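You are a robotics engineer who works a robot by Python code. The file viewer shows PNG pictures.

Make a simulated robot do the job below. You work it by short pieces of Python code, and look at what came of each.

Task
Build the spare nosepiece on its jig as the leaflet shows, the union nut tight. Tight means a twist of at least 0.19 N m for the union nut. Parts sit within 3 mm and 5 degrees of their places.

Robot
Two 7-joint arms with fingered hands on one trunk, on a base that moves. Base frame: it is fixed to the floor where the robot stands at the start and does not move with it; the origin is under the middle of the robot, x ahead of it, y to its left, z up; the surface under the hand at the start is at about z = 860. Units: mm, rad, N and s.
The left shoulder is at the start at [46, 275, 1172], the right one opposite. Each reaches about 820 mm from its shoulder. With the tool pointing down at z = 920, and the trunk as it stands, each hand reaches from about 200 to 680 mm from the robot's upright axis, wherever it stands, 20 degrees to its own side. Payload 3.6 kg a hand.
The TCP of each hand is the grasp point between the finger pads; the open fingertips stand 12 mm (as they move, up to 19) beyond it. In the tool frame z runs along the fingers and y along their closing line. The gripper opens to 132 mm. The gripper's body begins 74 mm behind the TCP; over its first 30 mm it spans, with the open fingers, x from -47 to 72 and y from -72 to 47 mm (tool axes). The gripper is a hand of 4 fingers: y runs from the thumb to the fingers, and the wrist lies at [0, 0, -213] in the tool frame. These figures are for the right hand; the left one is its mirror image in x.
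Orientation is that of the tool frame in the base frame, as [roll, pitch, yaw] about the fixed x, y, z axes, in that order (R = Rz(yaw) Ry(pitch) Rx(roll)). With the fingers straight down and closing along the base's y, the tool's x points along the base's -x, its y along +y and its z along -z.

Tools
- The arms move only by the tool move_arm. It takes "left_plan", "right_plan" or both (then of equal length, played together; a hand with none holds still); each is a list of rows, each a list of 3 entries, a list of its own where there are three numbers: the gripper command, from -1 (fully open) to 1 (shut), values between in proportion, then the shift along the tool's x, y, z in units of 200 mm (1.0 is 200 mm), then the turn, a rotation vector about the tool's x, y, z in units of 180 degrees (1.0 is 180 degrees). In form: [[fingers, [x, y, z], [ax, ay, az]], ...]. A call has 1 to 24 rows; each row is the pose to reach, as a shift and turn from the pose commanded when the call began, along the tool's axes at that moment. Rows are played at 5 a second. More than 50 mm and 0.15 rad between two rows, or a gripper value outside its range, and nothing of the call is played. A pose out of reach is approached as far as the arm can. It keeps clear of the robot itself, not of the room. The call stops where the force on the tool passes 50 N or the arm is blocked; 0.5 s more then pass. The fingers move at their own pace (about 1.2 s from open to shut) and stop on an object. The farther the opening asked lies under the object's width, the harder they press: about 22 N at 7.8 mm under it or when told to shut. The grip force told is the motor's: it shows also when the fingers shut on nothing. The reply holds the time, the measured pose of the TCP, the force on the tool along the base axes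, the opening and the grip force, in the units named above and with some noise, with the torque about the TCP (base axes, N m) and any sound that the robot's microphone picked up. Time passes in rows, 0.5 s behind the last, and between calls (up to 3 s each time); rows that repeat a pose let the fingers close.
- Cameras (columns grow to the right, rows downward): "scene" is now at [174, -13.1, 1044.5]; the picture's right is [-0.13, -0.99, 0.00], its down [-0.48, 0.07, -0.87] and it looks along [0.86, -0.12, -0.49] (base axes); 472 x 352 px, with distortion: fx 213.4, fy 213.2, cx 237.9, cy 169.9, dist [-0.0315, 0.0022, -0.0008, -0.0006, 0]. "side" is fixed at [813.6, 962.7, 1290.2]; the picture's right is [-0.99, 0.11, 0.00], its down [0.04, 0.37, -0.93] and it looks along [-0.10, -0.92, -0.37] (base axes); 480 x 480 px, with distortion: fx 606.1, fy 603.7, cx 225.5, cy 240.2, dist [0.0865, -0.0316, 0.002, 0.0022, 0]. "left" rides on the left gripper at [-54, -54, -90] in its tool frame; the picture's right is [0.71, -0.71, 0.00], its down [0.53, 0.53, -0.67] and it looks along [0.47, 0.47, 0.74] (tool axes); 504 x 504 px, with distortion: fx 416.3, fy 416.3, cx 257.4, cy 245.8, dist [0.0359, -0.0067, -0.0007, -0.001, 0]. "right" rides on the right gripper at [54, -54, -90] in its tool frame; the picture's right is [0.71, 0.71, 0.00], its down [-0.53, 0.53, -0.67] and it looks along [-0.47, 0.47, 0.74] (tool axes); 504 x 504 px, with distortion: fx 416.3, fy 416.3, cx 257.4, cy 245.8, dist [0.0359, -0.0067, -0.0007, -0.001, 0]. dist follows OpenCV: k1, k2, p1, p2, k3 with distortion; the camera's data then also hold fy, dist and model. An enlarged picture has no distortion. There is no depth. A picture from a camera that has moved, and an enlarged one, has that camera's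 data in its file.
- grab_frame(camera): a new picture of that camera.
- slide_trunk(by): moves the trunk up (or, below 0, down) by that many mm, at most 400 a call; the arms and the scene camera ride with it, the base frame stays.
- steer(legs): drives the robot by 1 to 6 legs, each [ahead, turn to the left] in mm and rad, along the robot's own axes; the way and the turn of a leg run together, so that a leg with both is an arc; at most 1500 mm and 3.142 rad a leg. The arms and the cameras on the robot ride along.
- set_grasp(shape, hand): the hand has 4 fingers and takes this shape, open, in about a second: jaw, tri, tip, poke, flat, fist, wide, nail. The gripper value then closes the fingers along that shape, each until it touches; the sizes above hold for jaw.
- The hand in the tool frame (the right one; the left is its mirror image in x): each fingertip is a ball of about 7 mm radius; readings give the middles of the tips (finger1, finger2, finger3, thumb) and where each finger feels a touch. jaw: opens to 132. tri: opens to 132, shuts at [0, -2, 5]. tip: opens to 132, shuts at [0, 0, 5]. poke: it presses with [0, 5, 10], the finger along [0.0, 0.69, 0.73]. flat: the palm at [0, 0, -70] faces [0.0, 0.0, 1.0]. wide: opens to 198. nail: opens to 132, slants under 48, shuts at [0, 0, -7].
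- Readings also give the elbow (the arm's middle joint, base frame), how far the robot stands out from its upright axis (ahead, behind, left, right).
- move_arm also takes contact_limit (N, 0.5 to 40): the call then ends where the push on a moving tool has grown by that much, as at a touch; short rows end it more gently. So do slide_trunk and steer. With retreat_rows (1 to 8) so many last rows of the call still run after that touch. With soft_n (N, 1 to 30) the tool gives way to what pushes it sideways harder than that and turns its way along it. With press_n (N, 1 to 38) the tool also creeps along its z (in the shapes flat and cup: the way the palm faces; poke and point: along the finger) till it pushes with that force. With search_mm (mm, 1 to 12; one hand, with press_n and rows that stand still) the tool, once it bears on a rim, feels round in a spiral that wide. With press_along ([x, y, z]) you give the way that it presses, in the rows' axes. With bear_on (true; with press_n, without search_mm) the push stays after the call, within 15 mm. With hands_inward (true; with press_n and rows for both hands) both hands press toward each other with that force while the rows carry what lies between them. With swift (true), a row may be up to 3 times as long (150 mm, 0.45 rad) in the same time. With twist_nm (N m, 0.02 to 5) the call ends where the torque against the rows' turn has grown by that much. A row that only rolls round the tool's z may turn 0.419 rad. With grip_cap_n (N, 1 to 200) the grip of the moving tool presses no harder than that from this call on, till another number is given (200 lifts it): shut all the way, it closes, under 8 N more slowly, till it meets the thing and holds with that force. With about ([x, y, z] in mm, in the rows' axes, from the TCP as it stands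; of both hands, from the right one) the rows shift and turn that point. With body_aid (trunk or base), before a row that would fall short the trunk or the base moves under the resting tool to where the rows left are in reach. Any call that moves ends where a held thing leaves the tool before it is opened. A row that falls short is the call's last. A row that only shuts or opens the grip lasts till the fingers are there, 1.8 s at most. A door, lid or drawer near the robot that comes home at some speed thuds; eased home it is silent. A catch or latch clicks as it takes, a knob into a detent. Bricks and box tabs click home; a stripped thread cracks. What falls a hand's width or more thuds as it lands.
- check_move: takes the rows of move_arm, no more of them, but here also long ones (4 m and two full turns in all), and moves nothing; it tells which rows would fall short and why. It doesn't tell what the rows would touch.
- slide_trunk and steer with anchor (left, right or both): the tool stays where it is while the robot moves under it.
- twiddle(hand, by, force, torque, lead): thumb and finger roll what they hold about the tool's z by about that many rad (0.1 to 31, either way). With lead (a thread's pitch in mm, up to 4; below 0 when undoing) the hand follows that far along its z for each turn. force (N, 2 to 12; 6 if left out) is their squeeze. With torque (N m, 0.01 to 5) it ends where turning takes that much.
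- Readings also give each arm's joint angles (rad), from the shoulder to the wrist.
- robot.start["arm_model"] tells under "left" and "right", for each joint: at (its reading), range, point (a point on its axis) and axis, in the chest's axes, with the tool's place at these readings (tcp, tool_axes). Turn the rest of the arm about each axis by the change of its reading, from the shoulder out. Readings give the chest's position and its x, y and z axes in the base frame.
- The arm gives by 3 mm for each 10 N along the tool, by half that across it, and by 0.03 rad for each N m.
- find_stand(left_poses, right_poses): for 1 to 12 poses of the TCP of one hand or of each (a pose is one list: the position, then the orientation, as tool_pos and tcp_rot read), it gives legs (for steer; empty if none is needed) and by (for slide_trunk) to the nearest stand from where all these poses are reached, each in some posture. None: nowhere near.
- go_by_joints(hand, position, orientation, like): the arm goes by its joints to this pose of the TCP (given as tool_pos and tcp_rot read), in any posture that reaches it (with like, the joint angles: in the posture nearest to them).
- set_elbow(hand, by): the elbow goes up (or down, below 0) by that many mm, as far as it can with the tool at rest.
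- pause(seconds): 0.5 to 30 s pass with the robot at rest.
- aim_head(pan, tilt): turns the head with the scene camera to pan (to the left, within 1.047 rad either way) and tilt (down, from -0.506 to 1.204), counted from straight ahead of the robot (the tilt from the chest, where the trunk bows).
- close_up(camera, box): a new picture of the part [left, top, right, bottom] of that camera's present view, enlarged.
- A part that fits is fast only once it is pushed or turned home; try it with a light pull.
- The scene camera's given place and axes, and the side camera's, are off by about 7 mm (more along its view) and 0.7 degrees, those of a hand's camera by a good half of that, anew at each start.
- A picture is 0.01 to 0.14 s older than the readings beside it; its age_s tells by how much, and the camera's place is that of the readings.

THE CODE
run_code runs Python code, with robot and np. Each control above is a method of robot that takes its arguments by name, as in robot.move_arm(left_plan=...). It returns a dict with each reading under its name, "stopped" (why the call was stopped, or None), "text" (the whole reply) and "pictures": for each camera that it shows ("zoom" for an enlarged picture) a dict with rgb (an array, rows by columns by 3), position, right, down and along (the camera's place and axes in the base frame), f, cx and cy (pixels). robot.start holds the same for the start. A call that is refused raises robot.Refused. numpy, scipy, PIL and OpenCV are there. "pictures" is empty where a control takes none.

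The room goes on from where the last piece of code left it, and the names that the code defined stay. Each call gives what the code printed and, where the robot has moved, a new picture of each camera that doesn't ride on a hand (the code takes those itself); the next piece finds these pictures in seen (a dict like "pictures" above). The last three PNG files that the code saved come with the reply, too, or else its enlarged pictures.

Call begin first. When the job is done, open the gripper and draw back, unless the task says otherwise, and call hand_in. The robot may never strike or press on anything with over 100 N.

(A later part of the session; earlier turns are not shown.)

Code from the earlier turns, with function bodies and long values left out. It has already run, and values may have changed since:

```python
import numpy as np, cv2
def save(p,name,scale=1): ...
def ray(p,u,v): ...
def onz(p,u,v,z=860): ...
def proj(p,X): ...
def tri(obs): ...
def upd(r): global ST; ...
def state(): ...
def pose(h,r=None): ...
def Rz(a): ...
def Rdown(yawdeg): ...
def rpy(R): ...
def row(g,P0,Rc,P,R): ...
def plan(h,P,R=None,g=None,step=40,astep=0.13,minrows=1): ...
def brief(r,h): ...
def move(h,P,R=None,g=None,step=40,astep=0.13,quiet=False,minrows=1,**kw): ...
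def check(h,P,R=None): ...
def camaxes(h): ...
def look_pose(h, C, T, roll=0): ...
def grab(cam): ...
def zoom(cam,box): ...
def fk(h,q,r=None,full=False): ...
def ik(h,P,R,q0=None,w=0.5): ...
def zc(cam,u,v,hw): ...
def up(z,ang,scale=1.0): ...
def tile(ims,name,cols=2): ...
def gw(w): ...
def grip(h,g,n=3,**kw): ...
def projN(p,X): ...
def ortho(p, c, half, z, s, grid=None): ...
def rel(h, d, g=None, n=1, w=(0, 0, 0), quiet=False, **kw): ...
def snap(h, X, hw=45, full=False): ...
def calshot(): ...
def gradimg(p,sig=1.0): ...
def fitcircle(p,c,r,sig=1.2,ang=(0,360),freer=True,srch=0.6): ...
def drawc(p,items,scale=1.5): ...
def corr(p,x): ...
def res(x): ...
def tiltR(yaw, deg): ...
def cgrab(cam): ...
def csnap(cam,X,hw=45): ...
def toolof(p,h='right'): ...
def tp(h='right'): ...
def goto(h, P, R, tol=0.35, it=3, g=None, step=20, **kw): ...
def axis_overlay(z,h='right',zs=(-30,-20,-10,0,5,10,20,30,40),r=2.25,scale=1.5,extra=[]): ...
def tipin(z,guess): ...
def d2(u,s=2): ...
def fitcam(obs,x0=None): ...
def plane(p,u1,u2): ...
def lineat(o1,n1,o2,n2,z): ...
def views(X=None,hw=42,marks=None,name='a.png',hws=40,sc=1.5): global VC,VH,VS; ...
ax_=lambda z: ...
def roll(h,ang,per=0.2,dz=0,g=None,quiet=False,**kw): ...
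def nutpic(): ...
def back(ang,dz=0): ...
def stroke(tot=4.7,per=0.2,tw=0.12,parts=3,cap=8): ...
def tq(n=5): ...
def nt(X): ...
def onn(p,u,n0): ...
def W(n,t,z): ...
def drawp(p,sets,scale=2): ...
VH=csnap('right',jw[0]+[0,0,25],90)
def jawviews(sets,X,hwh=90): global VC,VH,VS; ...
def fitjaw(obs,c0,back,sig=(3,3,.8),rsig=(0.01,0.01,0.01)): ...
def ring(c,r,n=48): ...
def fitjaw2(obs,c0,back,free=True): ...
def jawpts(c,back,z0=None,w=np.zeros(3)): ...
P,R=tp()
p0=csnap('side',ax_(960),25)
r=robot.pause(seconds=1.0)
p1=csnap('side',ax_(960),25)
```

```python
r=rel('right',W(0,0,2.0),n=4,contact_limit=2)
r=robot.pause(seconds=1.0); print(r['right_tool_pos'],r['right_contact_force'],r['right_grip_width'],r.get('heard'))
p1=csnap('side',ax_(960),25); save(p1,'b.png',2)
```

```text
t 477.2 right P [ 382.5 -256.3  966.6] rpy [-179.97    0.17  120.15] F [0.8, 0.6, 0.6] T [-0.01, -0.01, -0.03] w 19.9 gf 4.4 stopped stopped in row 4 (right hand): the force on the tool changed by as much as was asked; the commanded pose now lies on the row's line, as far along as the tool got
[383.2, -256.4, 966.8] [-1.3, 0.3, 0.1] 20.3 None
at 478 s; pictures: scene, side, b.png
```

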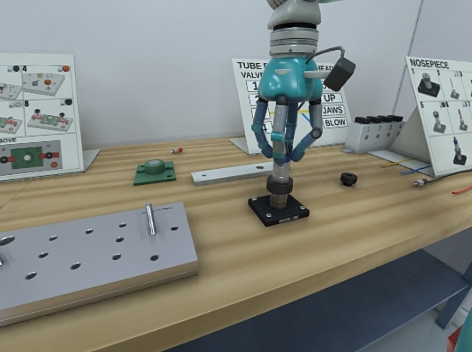

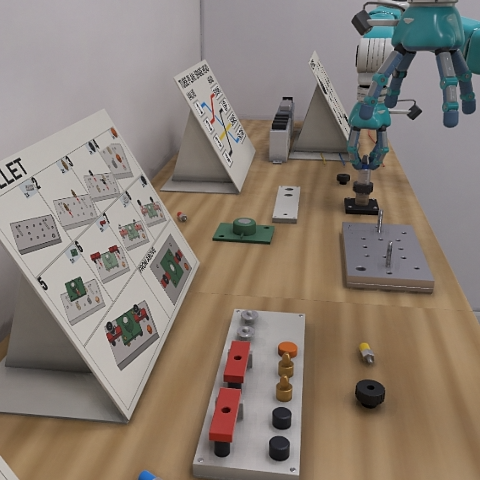

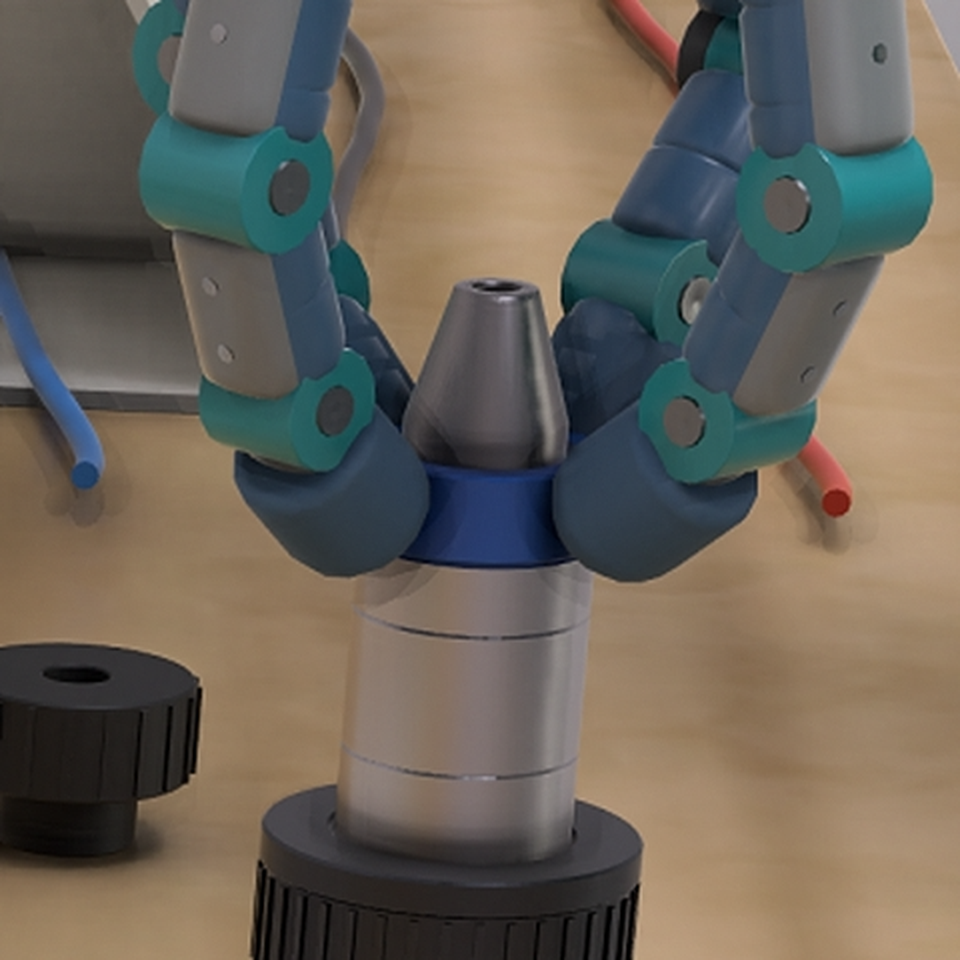

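```python
r=rel('right',W(0,0,2.0),n=4)
r=robot.pause(seconds=1.0); print(r['right_tool_pos'],r['right_contact_force'],r['right_grip_width'],r.get('heard'))
p1=csnap('side',ax_(960),25); save(p1,'b.png',2)
```

```text
t 479.5 right P [ 382.5 -255.1  966. ] rpy [-179.97    0.17  120.15] F [0.3, -0.4, -5.6] T [-0.02, 0.02, 0.01] w 20.4 gf 5.9 stopped None
[382.5, -255.1, 966.1] [0.6, 0.1, -5.5] 20.1 None
at 481 s; pictures: scene, side, b.png
```

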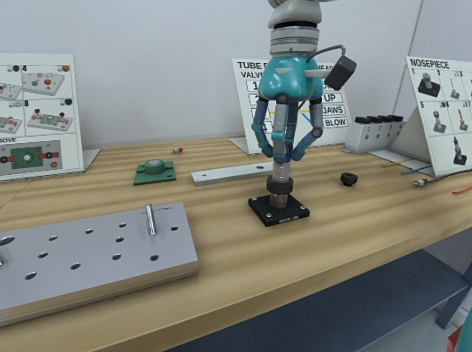

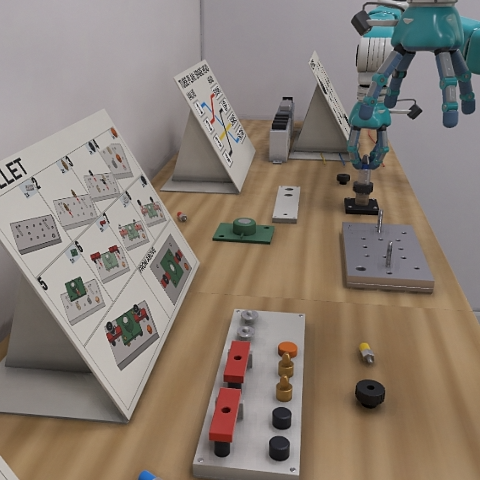

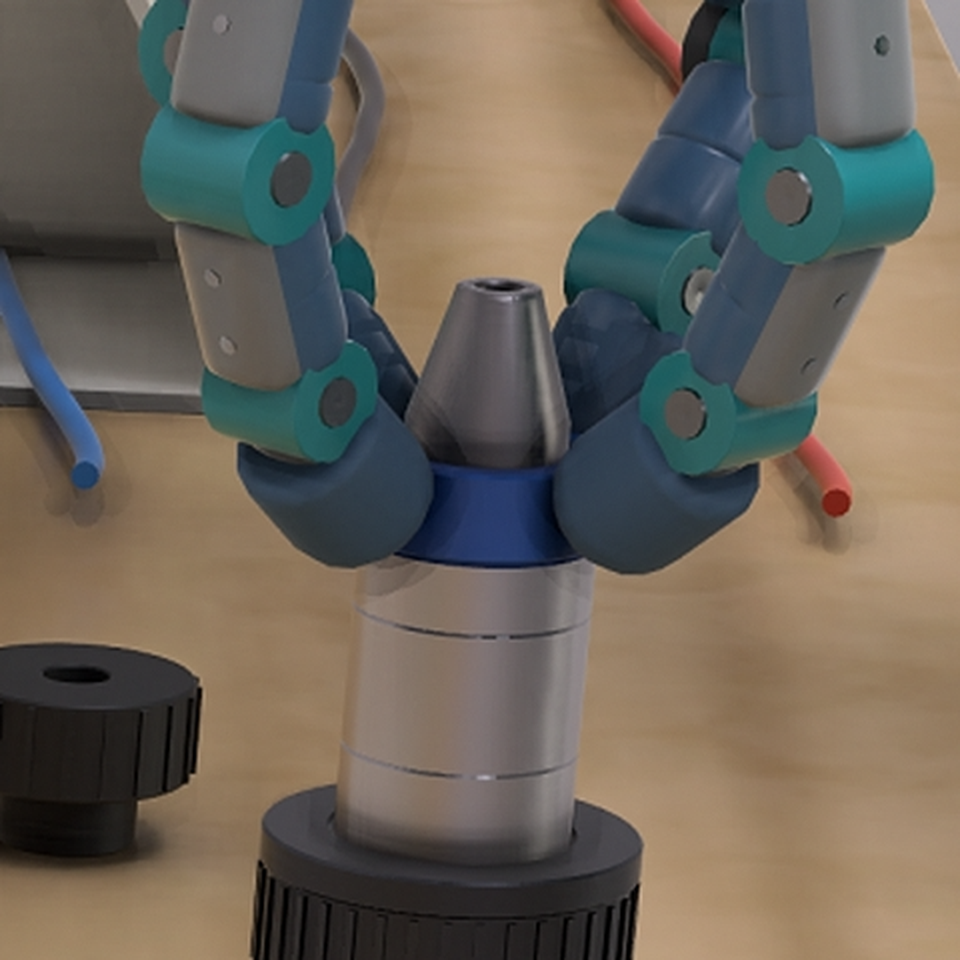

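```python
r=rel('right',W(0,0,-2.3),n=4)
r=grip('right',gw(48))
print(r['right_grip_width'],r['right_contact_force'],r.get('heard'))
r=rel('right',W(0,0,70),n=10,contact_limit=4)
print(r.get('heard'))
views(ax_(945),hw=55)
```

```text
t 481.8 right P [ 383.3 -256.5  965.7] rpy [179.91   0.17 120.15] F [0.8, -0.4, 0.0] T [-0.02, 0.0, 0.01] w 21.1 gf 4.5 stopped None
t 483.4 right P [ 383.1 -256.6  965.5] rpy [-179.97    0.17  120.15] F [0.7, -0.7, -0.8] T [0.0, 0.01, 0.01] w 49.0 gf 0.1 stopped None
49.0 [0.7, -0.7, -0.8] None
t 486.7 right P [ 382.4 -255.6 1034.7] rpy [-179.97    0.17  120.15] F [-0.4, 0.1, 0.0] T [0.0, 0.02, -0.01] w 49.0 gf 0.0 stopped None
None
at 487 s; pictures: scene, side, a.png, b.png, c.png
```

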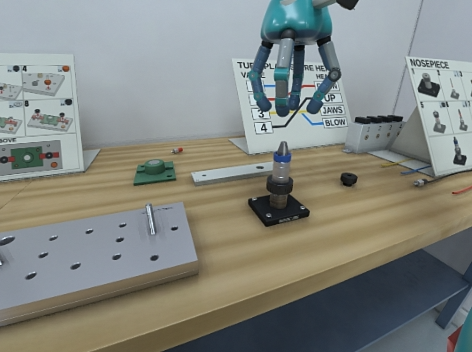

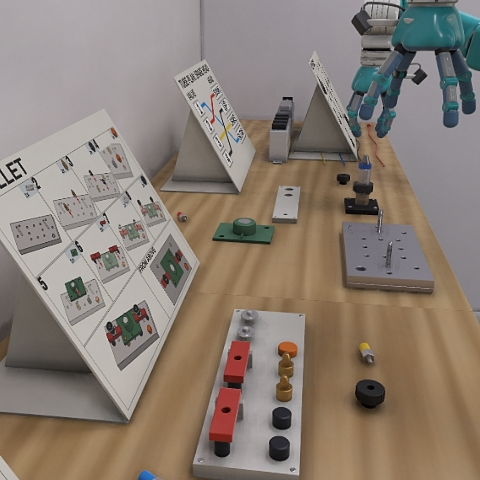

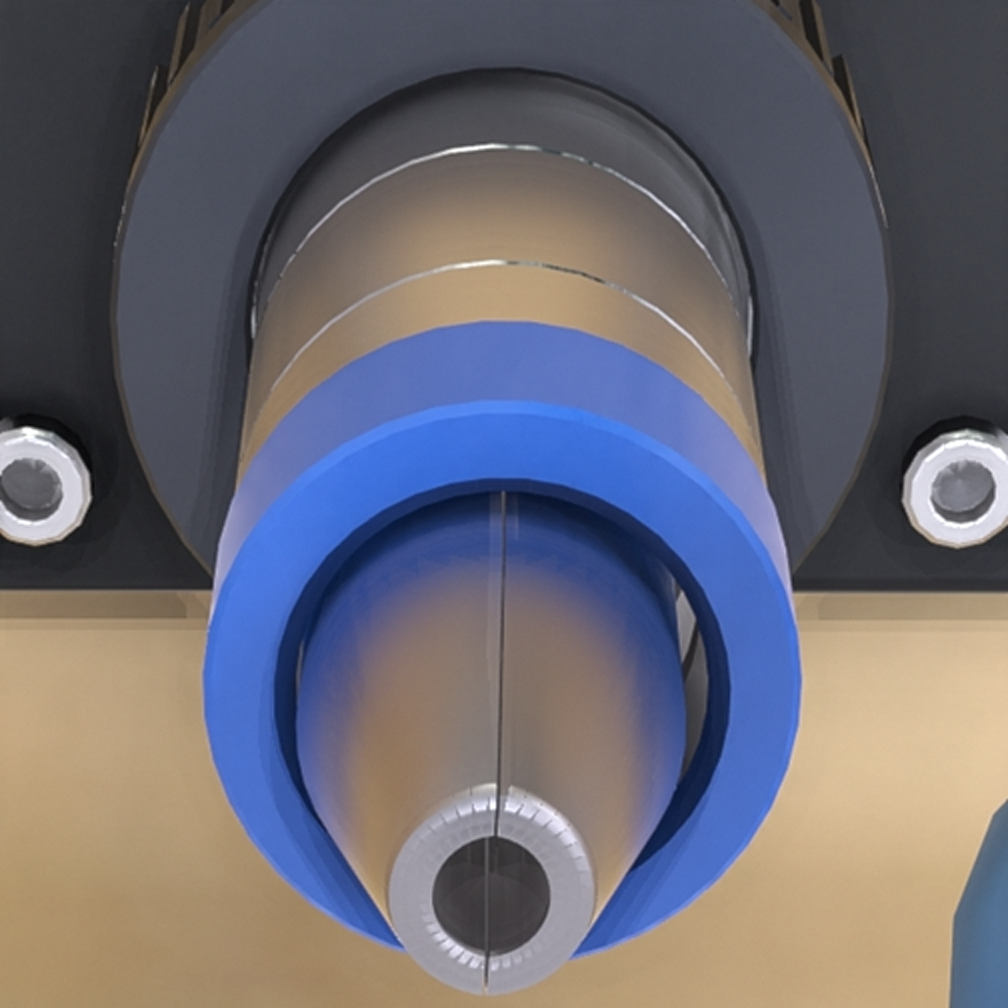

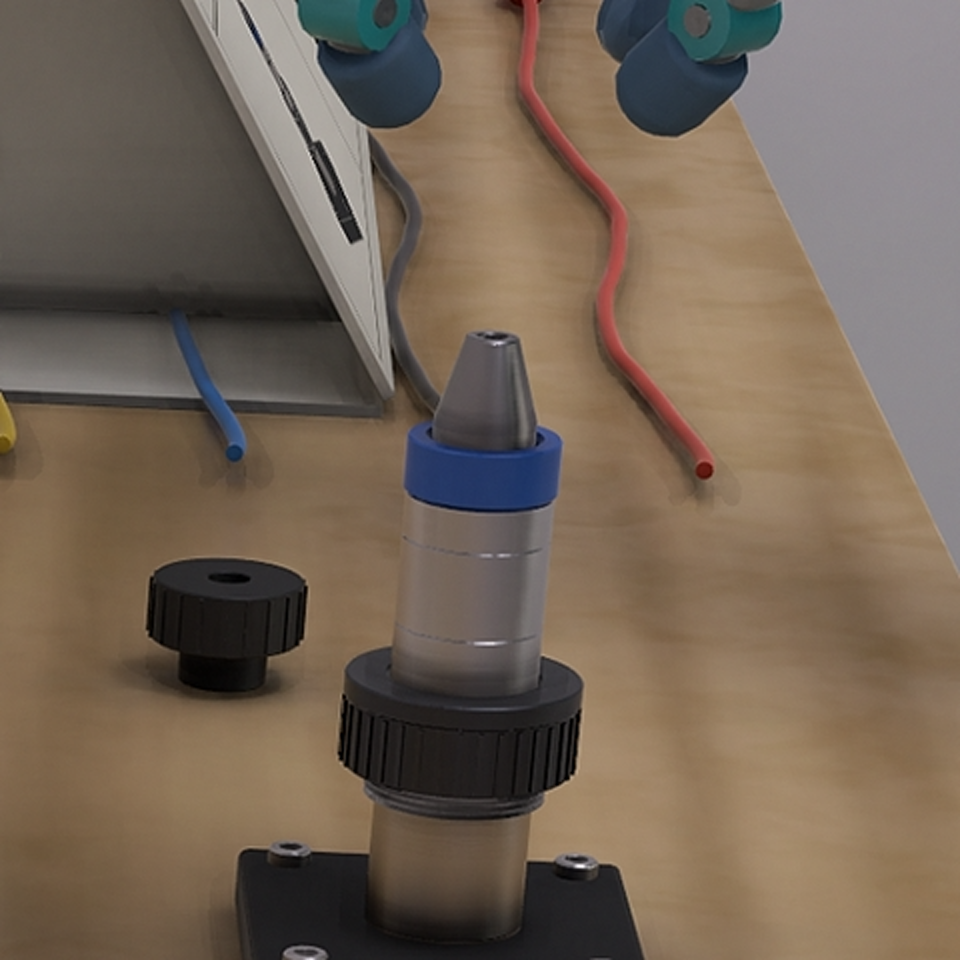

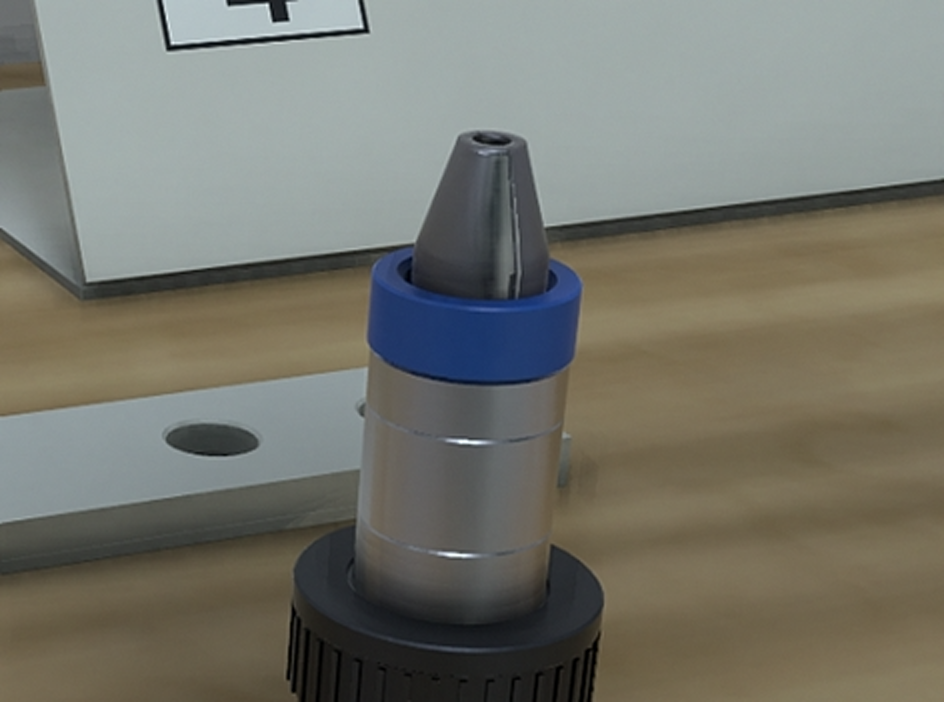

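```python
def ang(p,a,b,z):
    A=onz(p,*d2(a),z);B=onz(p,*d2(b),z); d=B-A
    return np.degrees(np.arctan2(d[1],d[0])),A,B
print(ang(VH,(486.5,985),(498.3,815),981.3))
print(ang(VH,(0,589),(1008,591),872))
print(ang(VH,(30,483),(963,490),877))
p=csnap('right',ax_(981.3),9); save(p,'a.png',2); PZ=p
```

```text
(np.float64(162.42023656620975), array([ 388.43, -255.73,  981.3 ]), array([ 381.01, -253.38,  981.3 ]))
(np.float64(75.69507639614785), array([ 409.77, -295.65,  872.  ]), array([ 426.93, -228.38,  872.  ]))
(np.float64(75.36457383456805), array([ 401.39, -290.18,  877.  ]), array([ 417.01, -230.35,  877.  ]))
at 487 s; pictures: a.png
```

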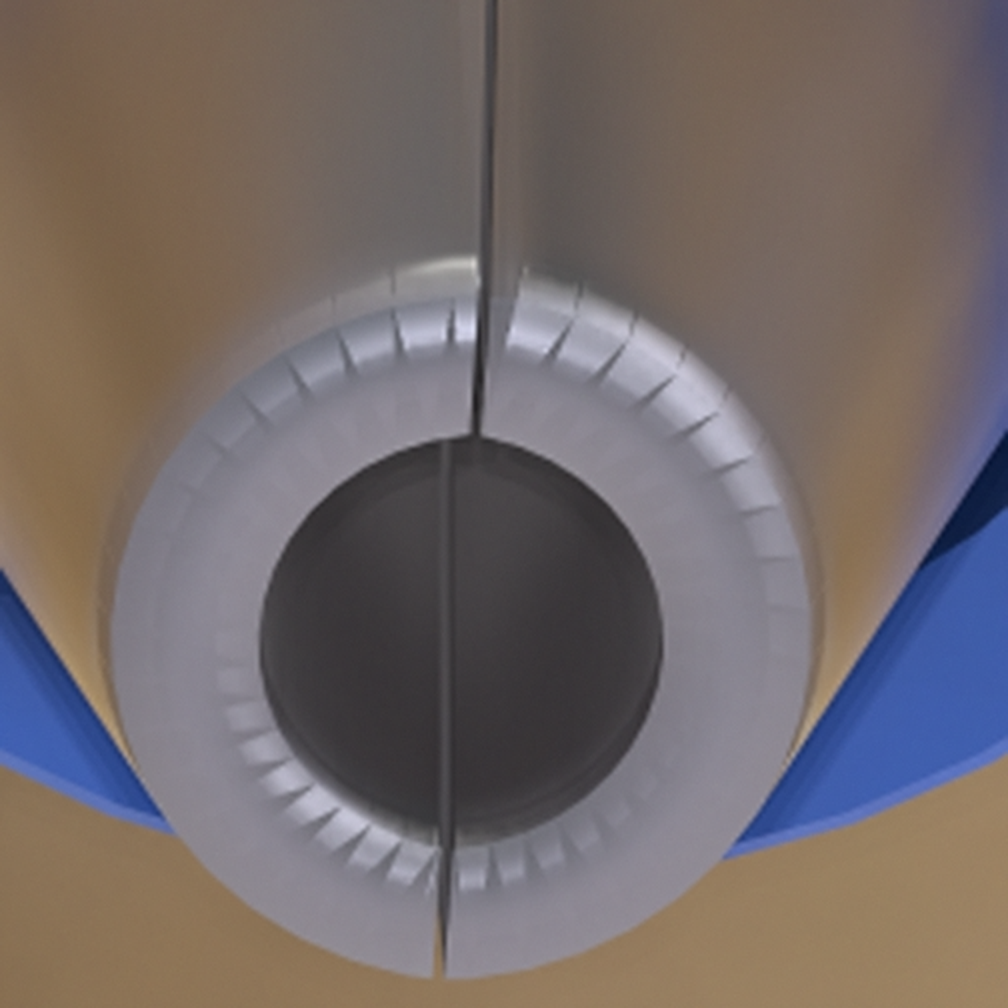

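```python
print(ang(PZ,(440,965),(480,350),981.3))
print(ang(PZ,(444,890),(477,420),981.3))
# compare with the leaflet again
p=cgrab('scene'); 
r=robot.close_up(camera='scene',box=[392,40,472,190])
save(r['pictures']['zoom'],'b.png',2)
```

```text
(np.float64(162.63788031782823), array([ 388.71, -255.84,  981.3 ]), array([ 380.82, -253.38,  981.3 ]))
(np.float64(162.3698372480477), array([ 387.72, -255.54,  981.3 ]), array([ 381.7 , -253.63,  981.3 ]))
at 487 s; pictures: b.png
```

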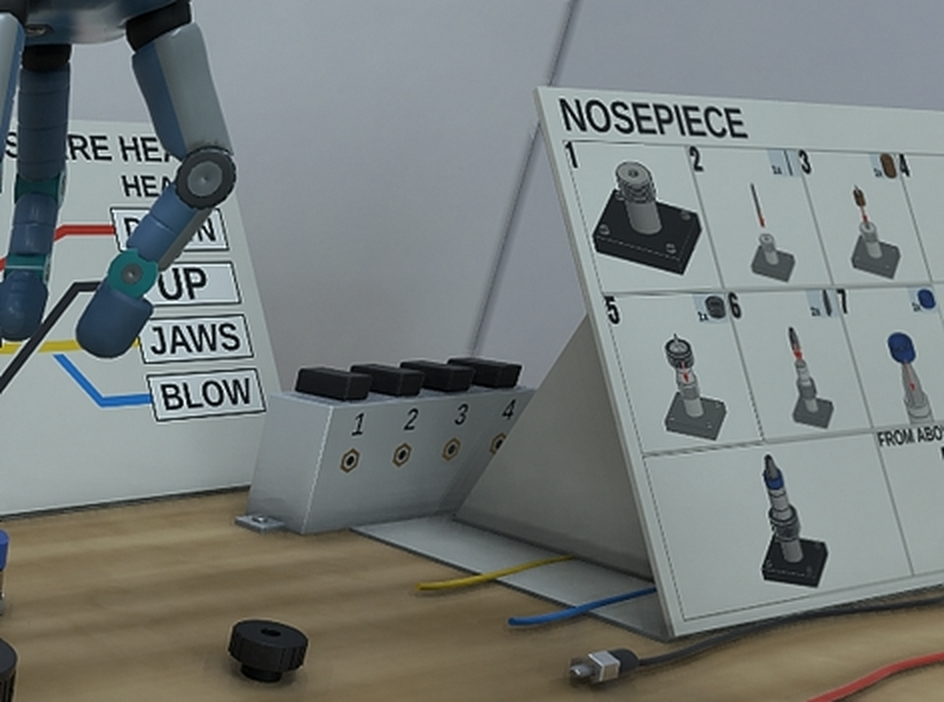

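```python
r=rel('right',W(0,0,85),n=6,contact_limit=6)
r=grip('right',-1)
r=robot.aim_head(pan=-1.0,tilt=0.3)
p=robot.grab_frame(camera='scene')['pictures']['scene']; save(p,'a.png',2)
```

```text
t 490.5 right P [ 382.8 -256.4 1120. ] rpy [179.91   0.17 120.15] F [-0.1, 0.1, -0.3] T [0.01, 0.01, 0.01] w 49.0 gf 0.1 stopped None
t 492.0 right P [ 382.4 -256.7 1119.9] rpy [-179.97    0.17  120.15] F [0.7, 0.3, 0.1] T [0.04, -0.03, 0.02] w 132.1 gf 0.0 stopped None
at 493 s; pictures: scene, side, a.png
```

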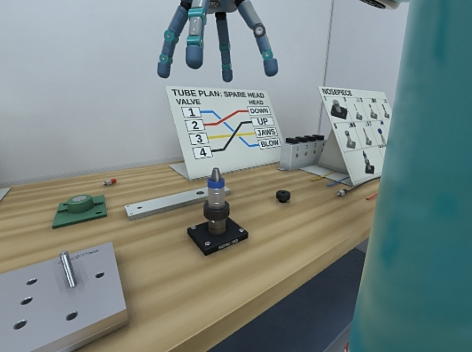

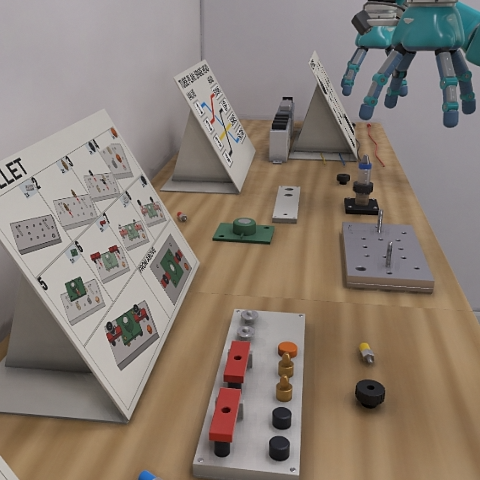

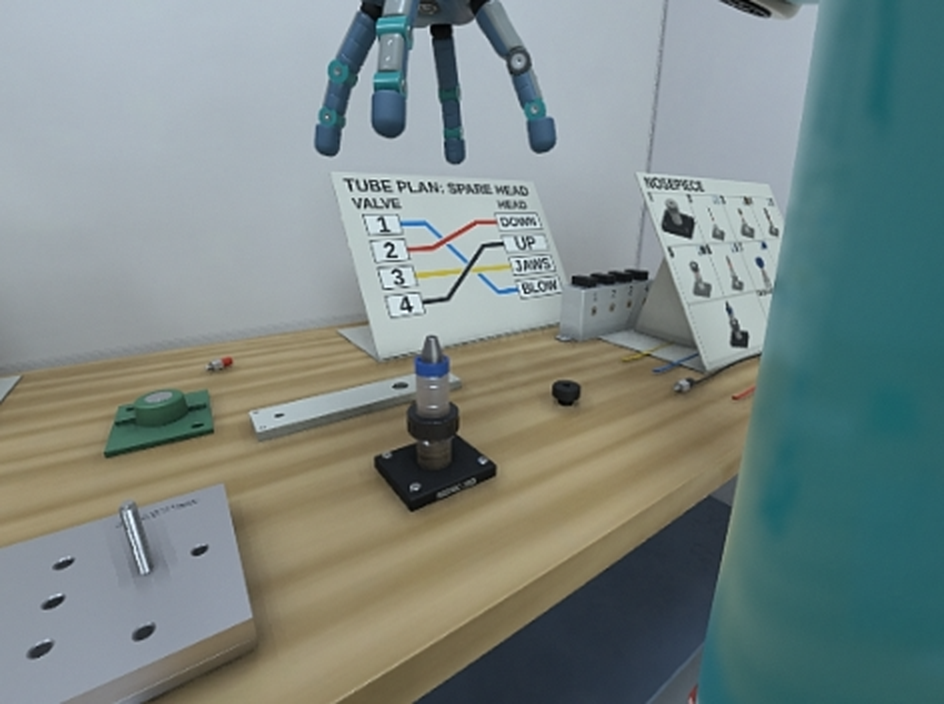

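```python
r=robot.close_up(camera='scene',box=[345,145,393,181]); save(r['pictures']['zoom'],'a.png',2)
r=robot.close_up(camera='scene',box=[150,160,284,260]); save(r['pictures']['zoom'],'b.png',2)
p=csnap('side',ax_(920),36); save(p,'c.png',2)
```

```text
at 493 s; pictures: a.png, b.png, c.png
```

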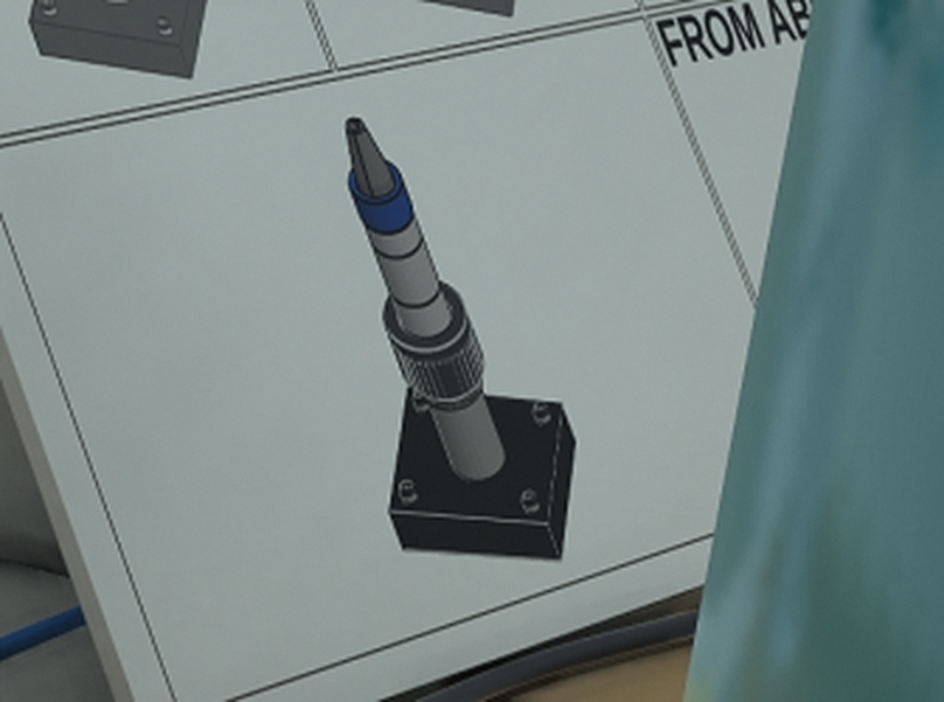

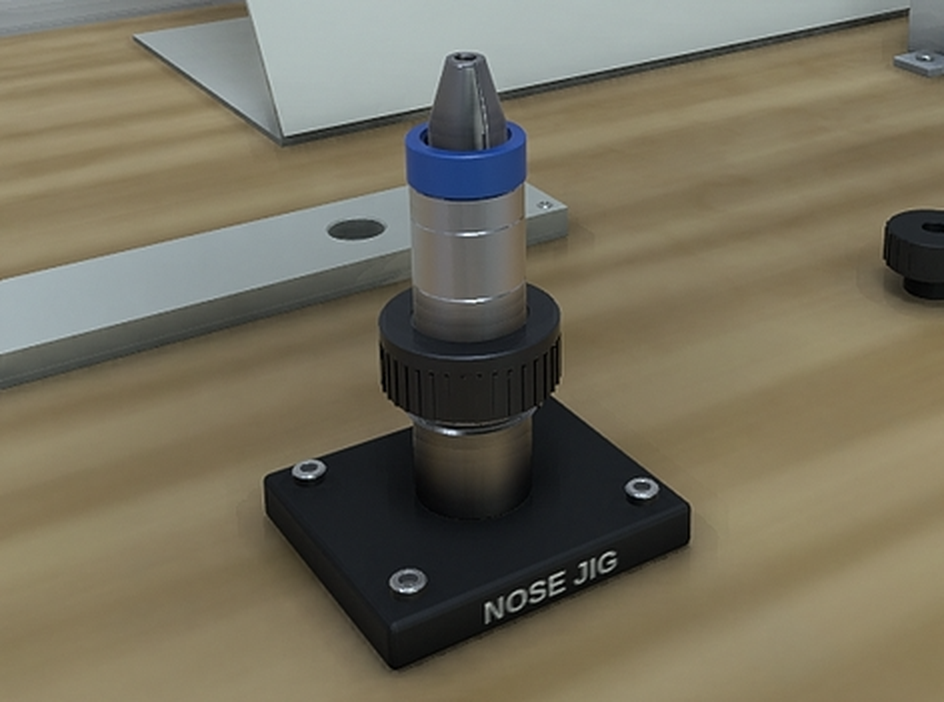

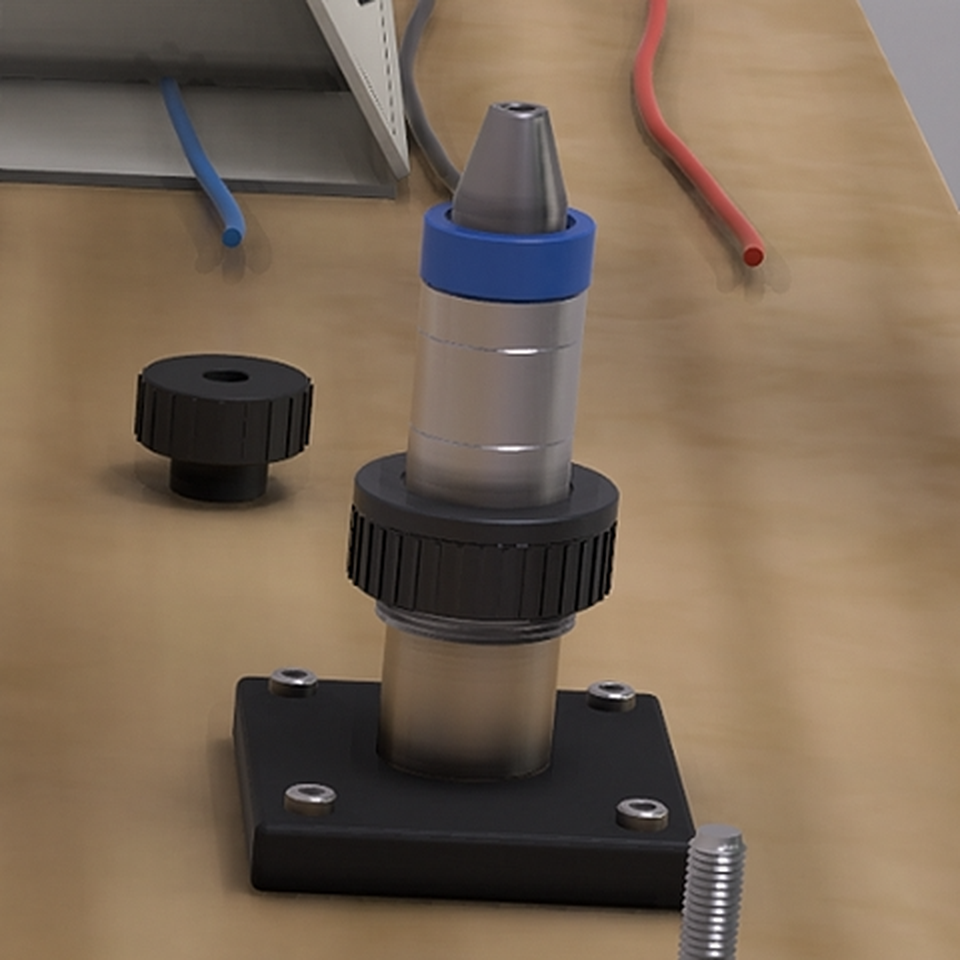

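Request:
hand_in()

```text
Handed in.
```

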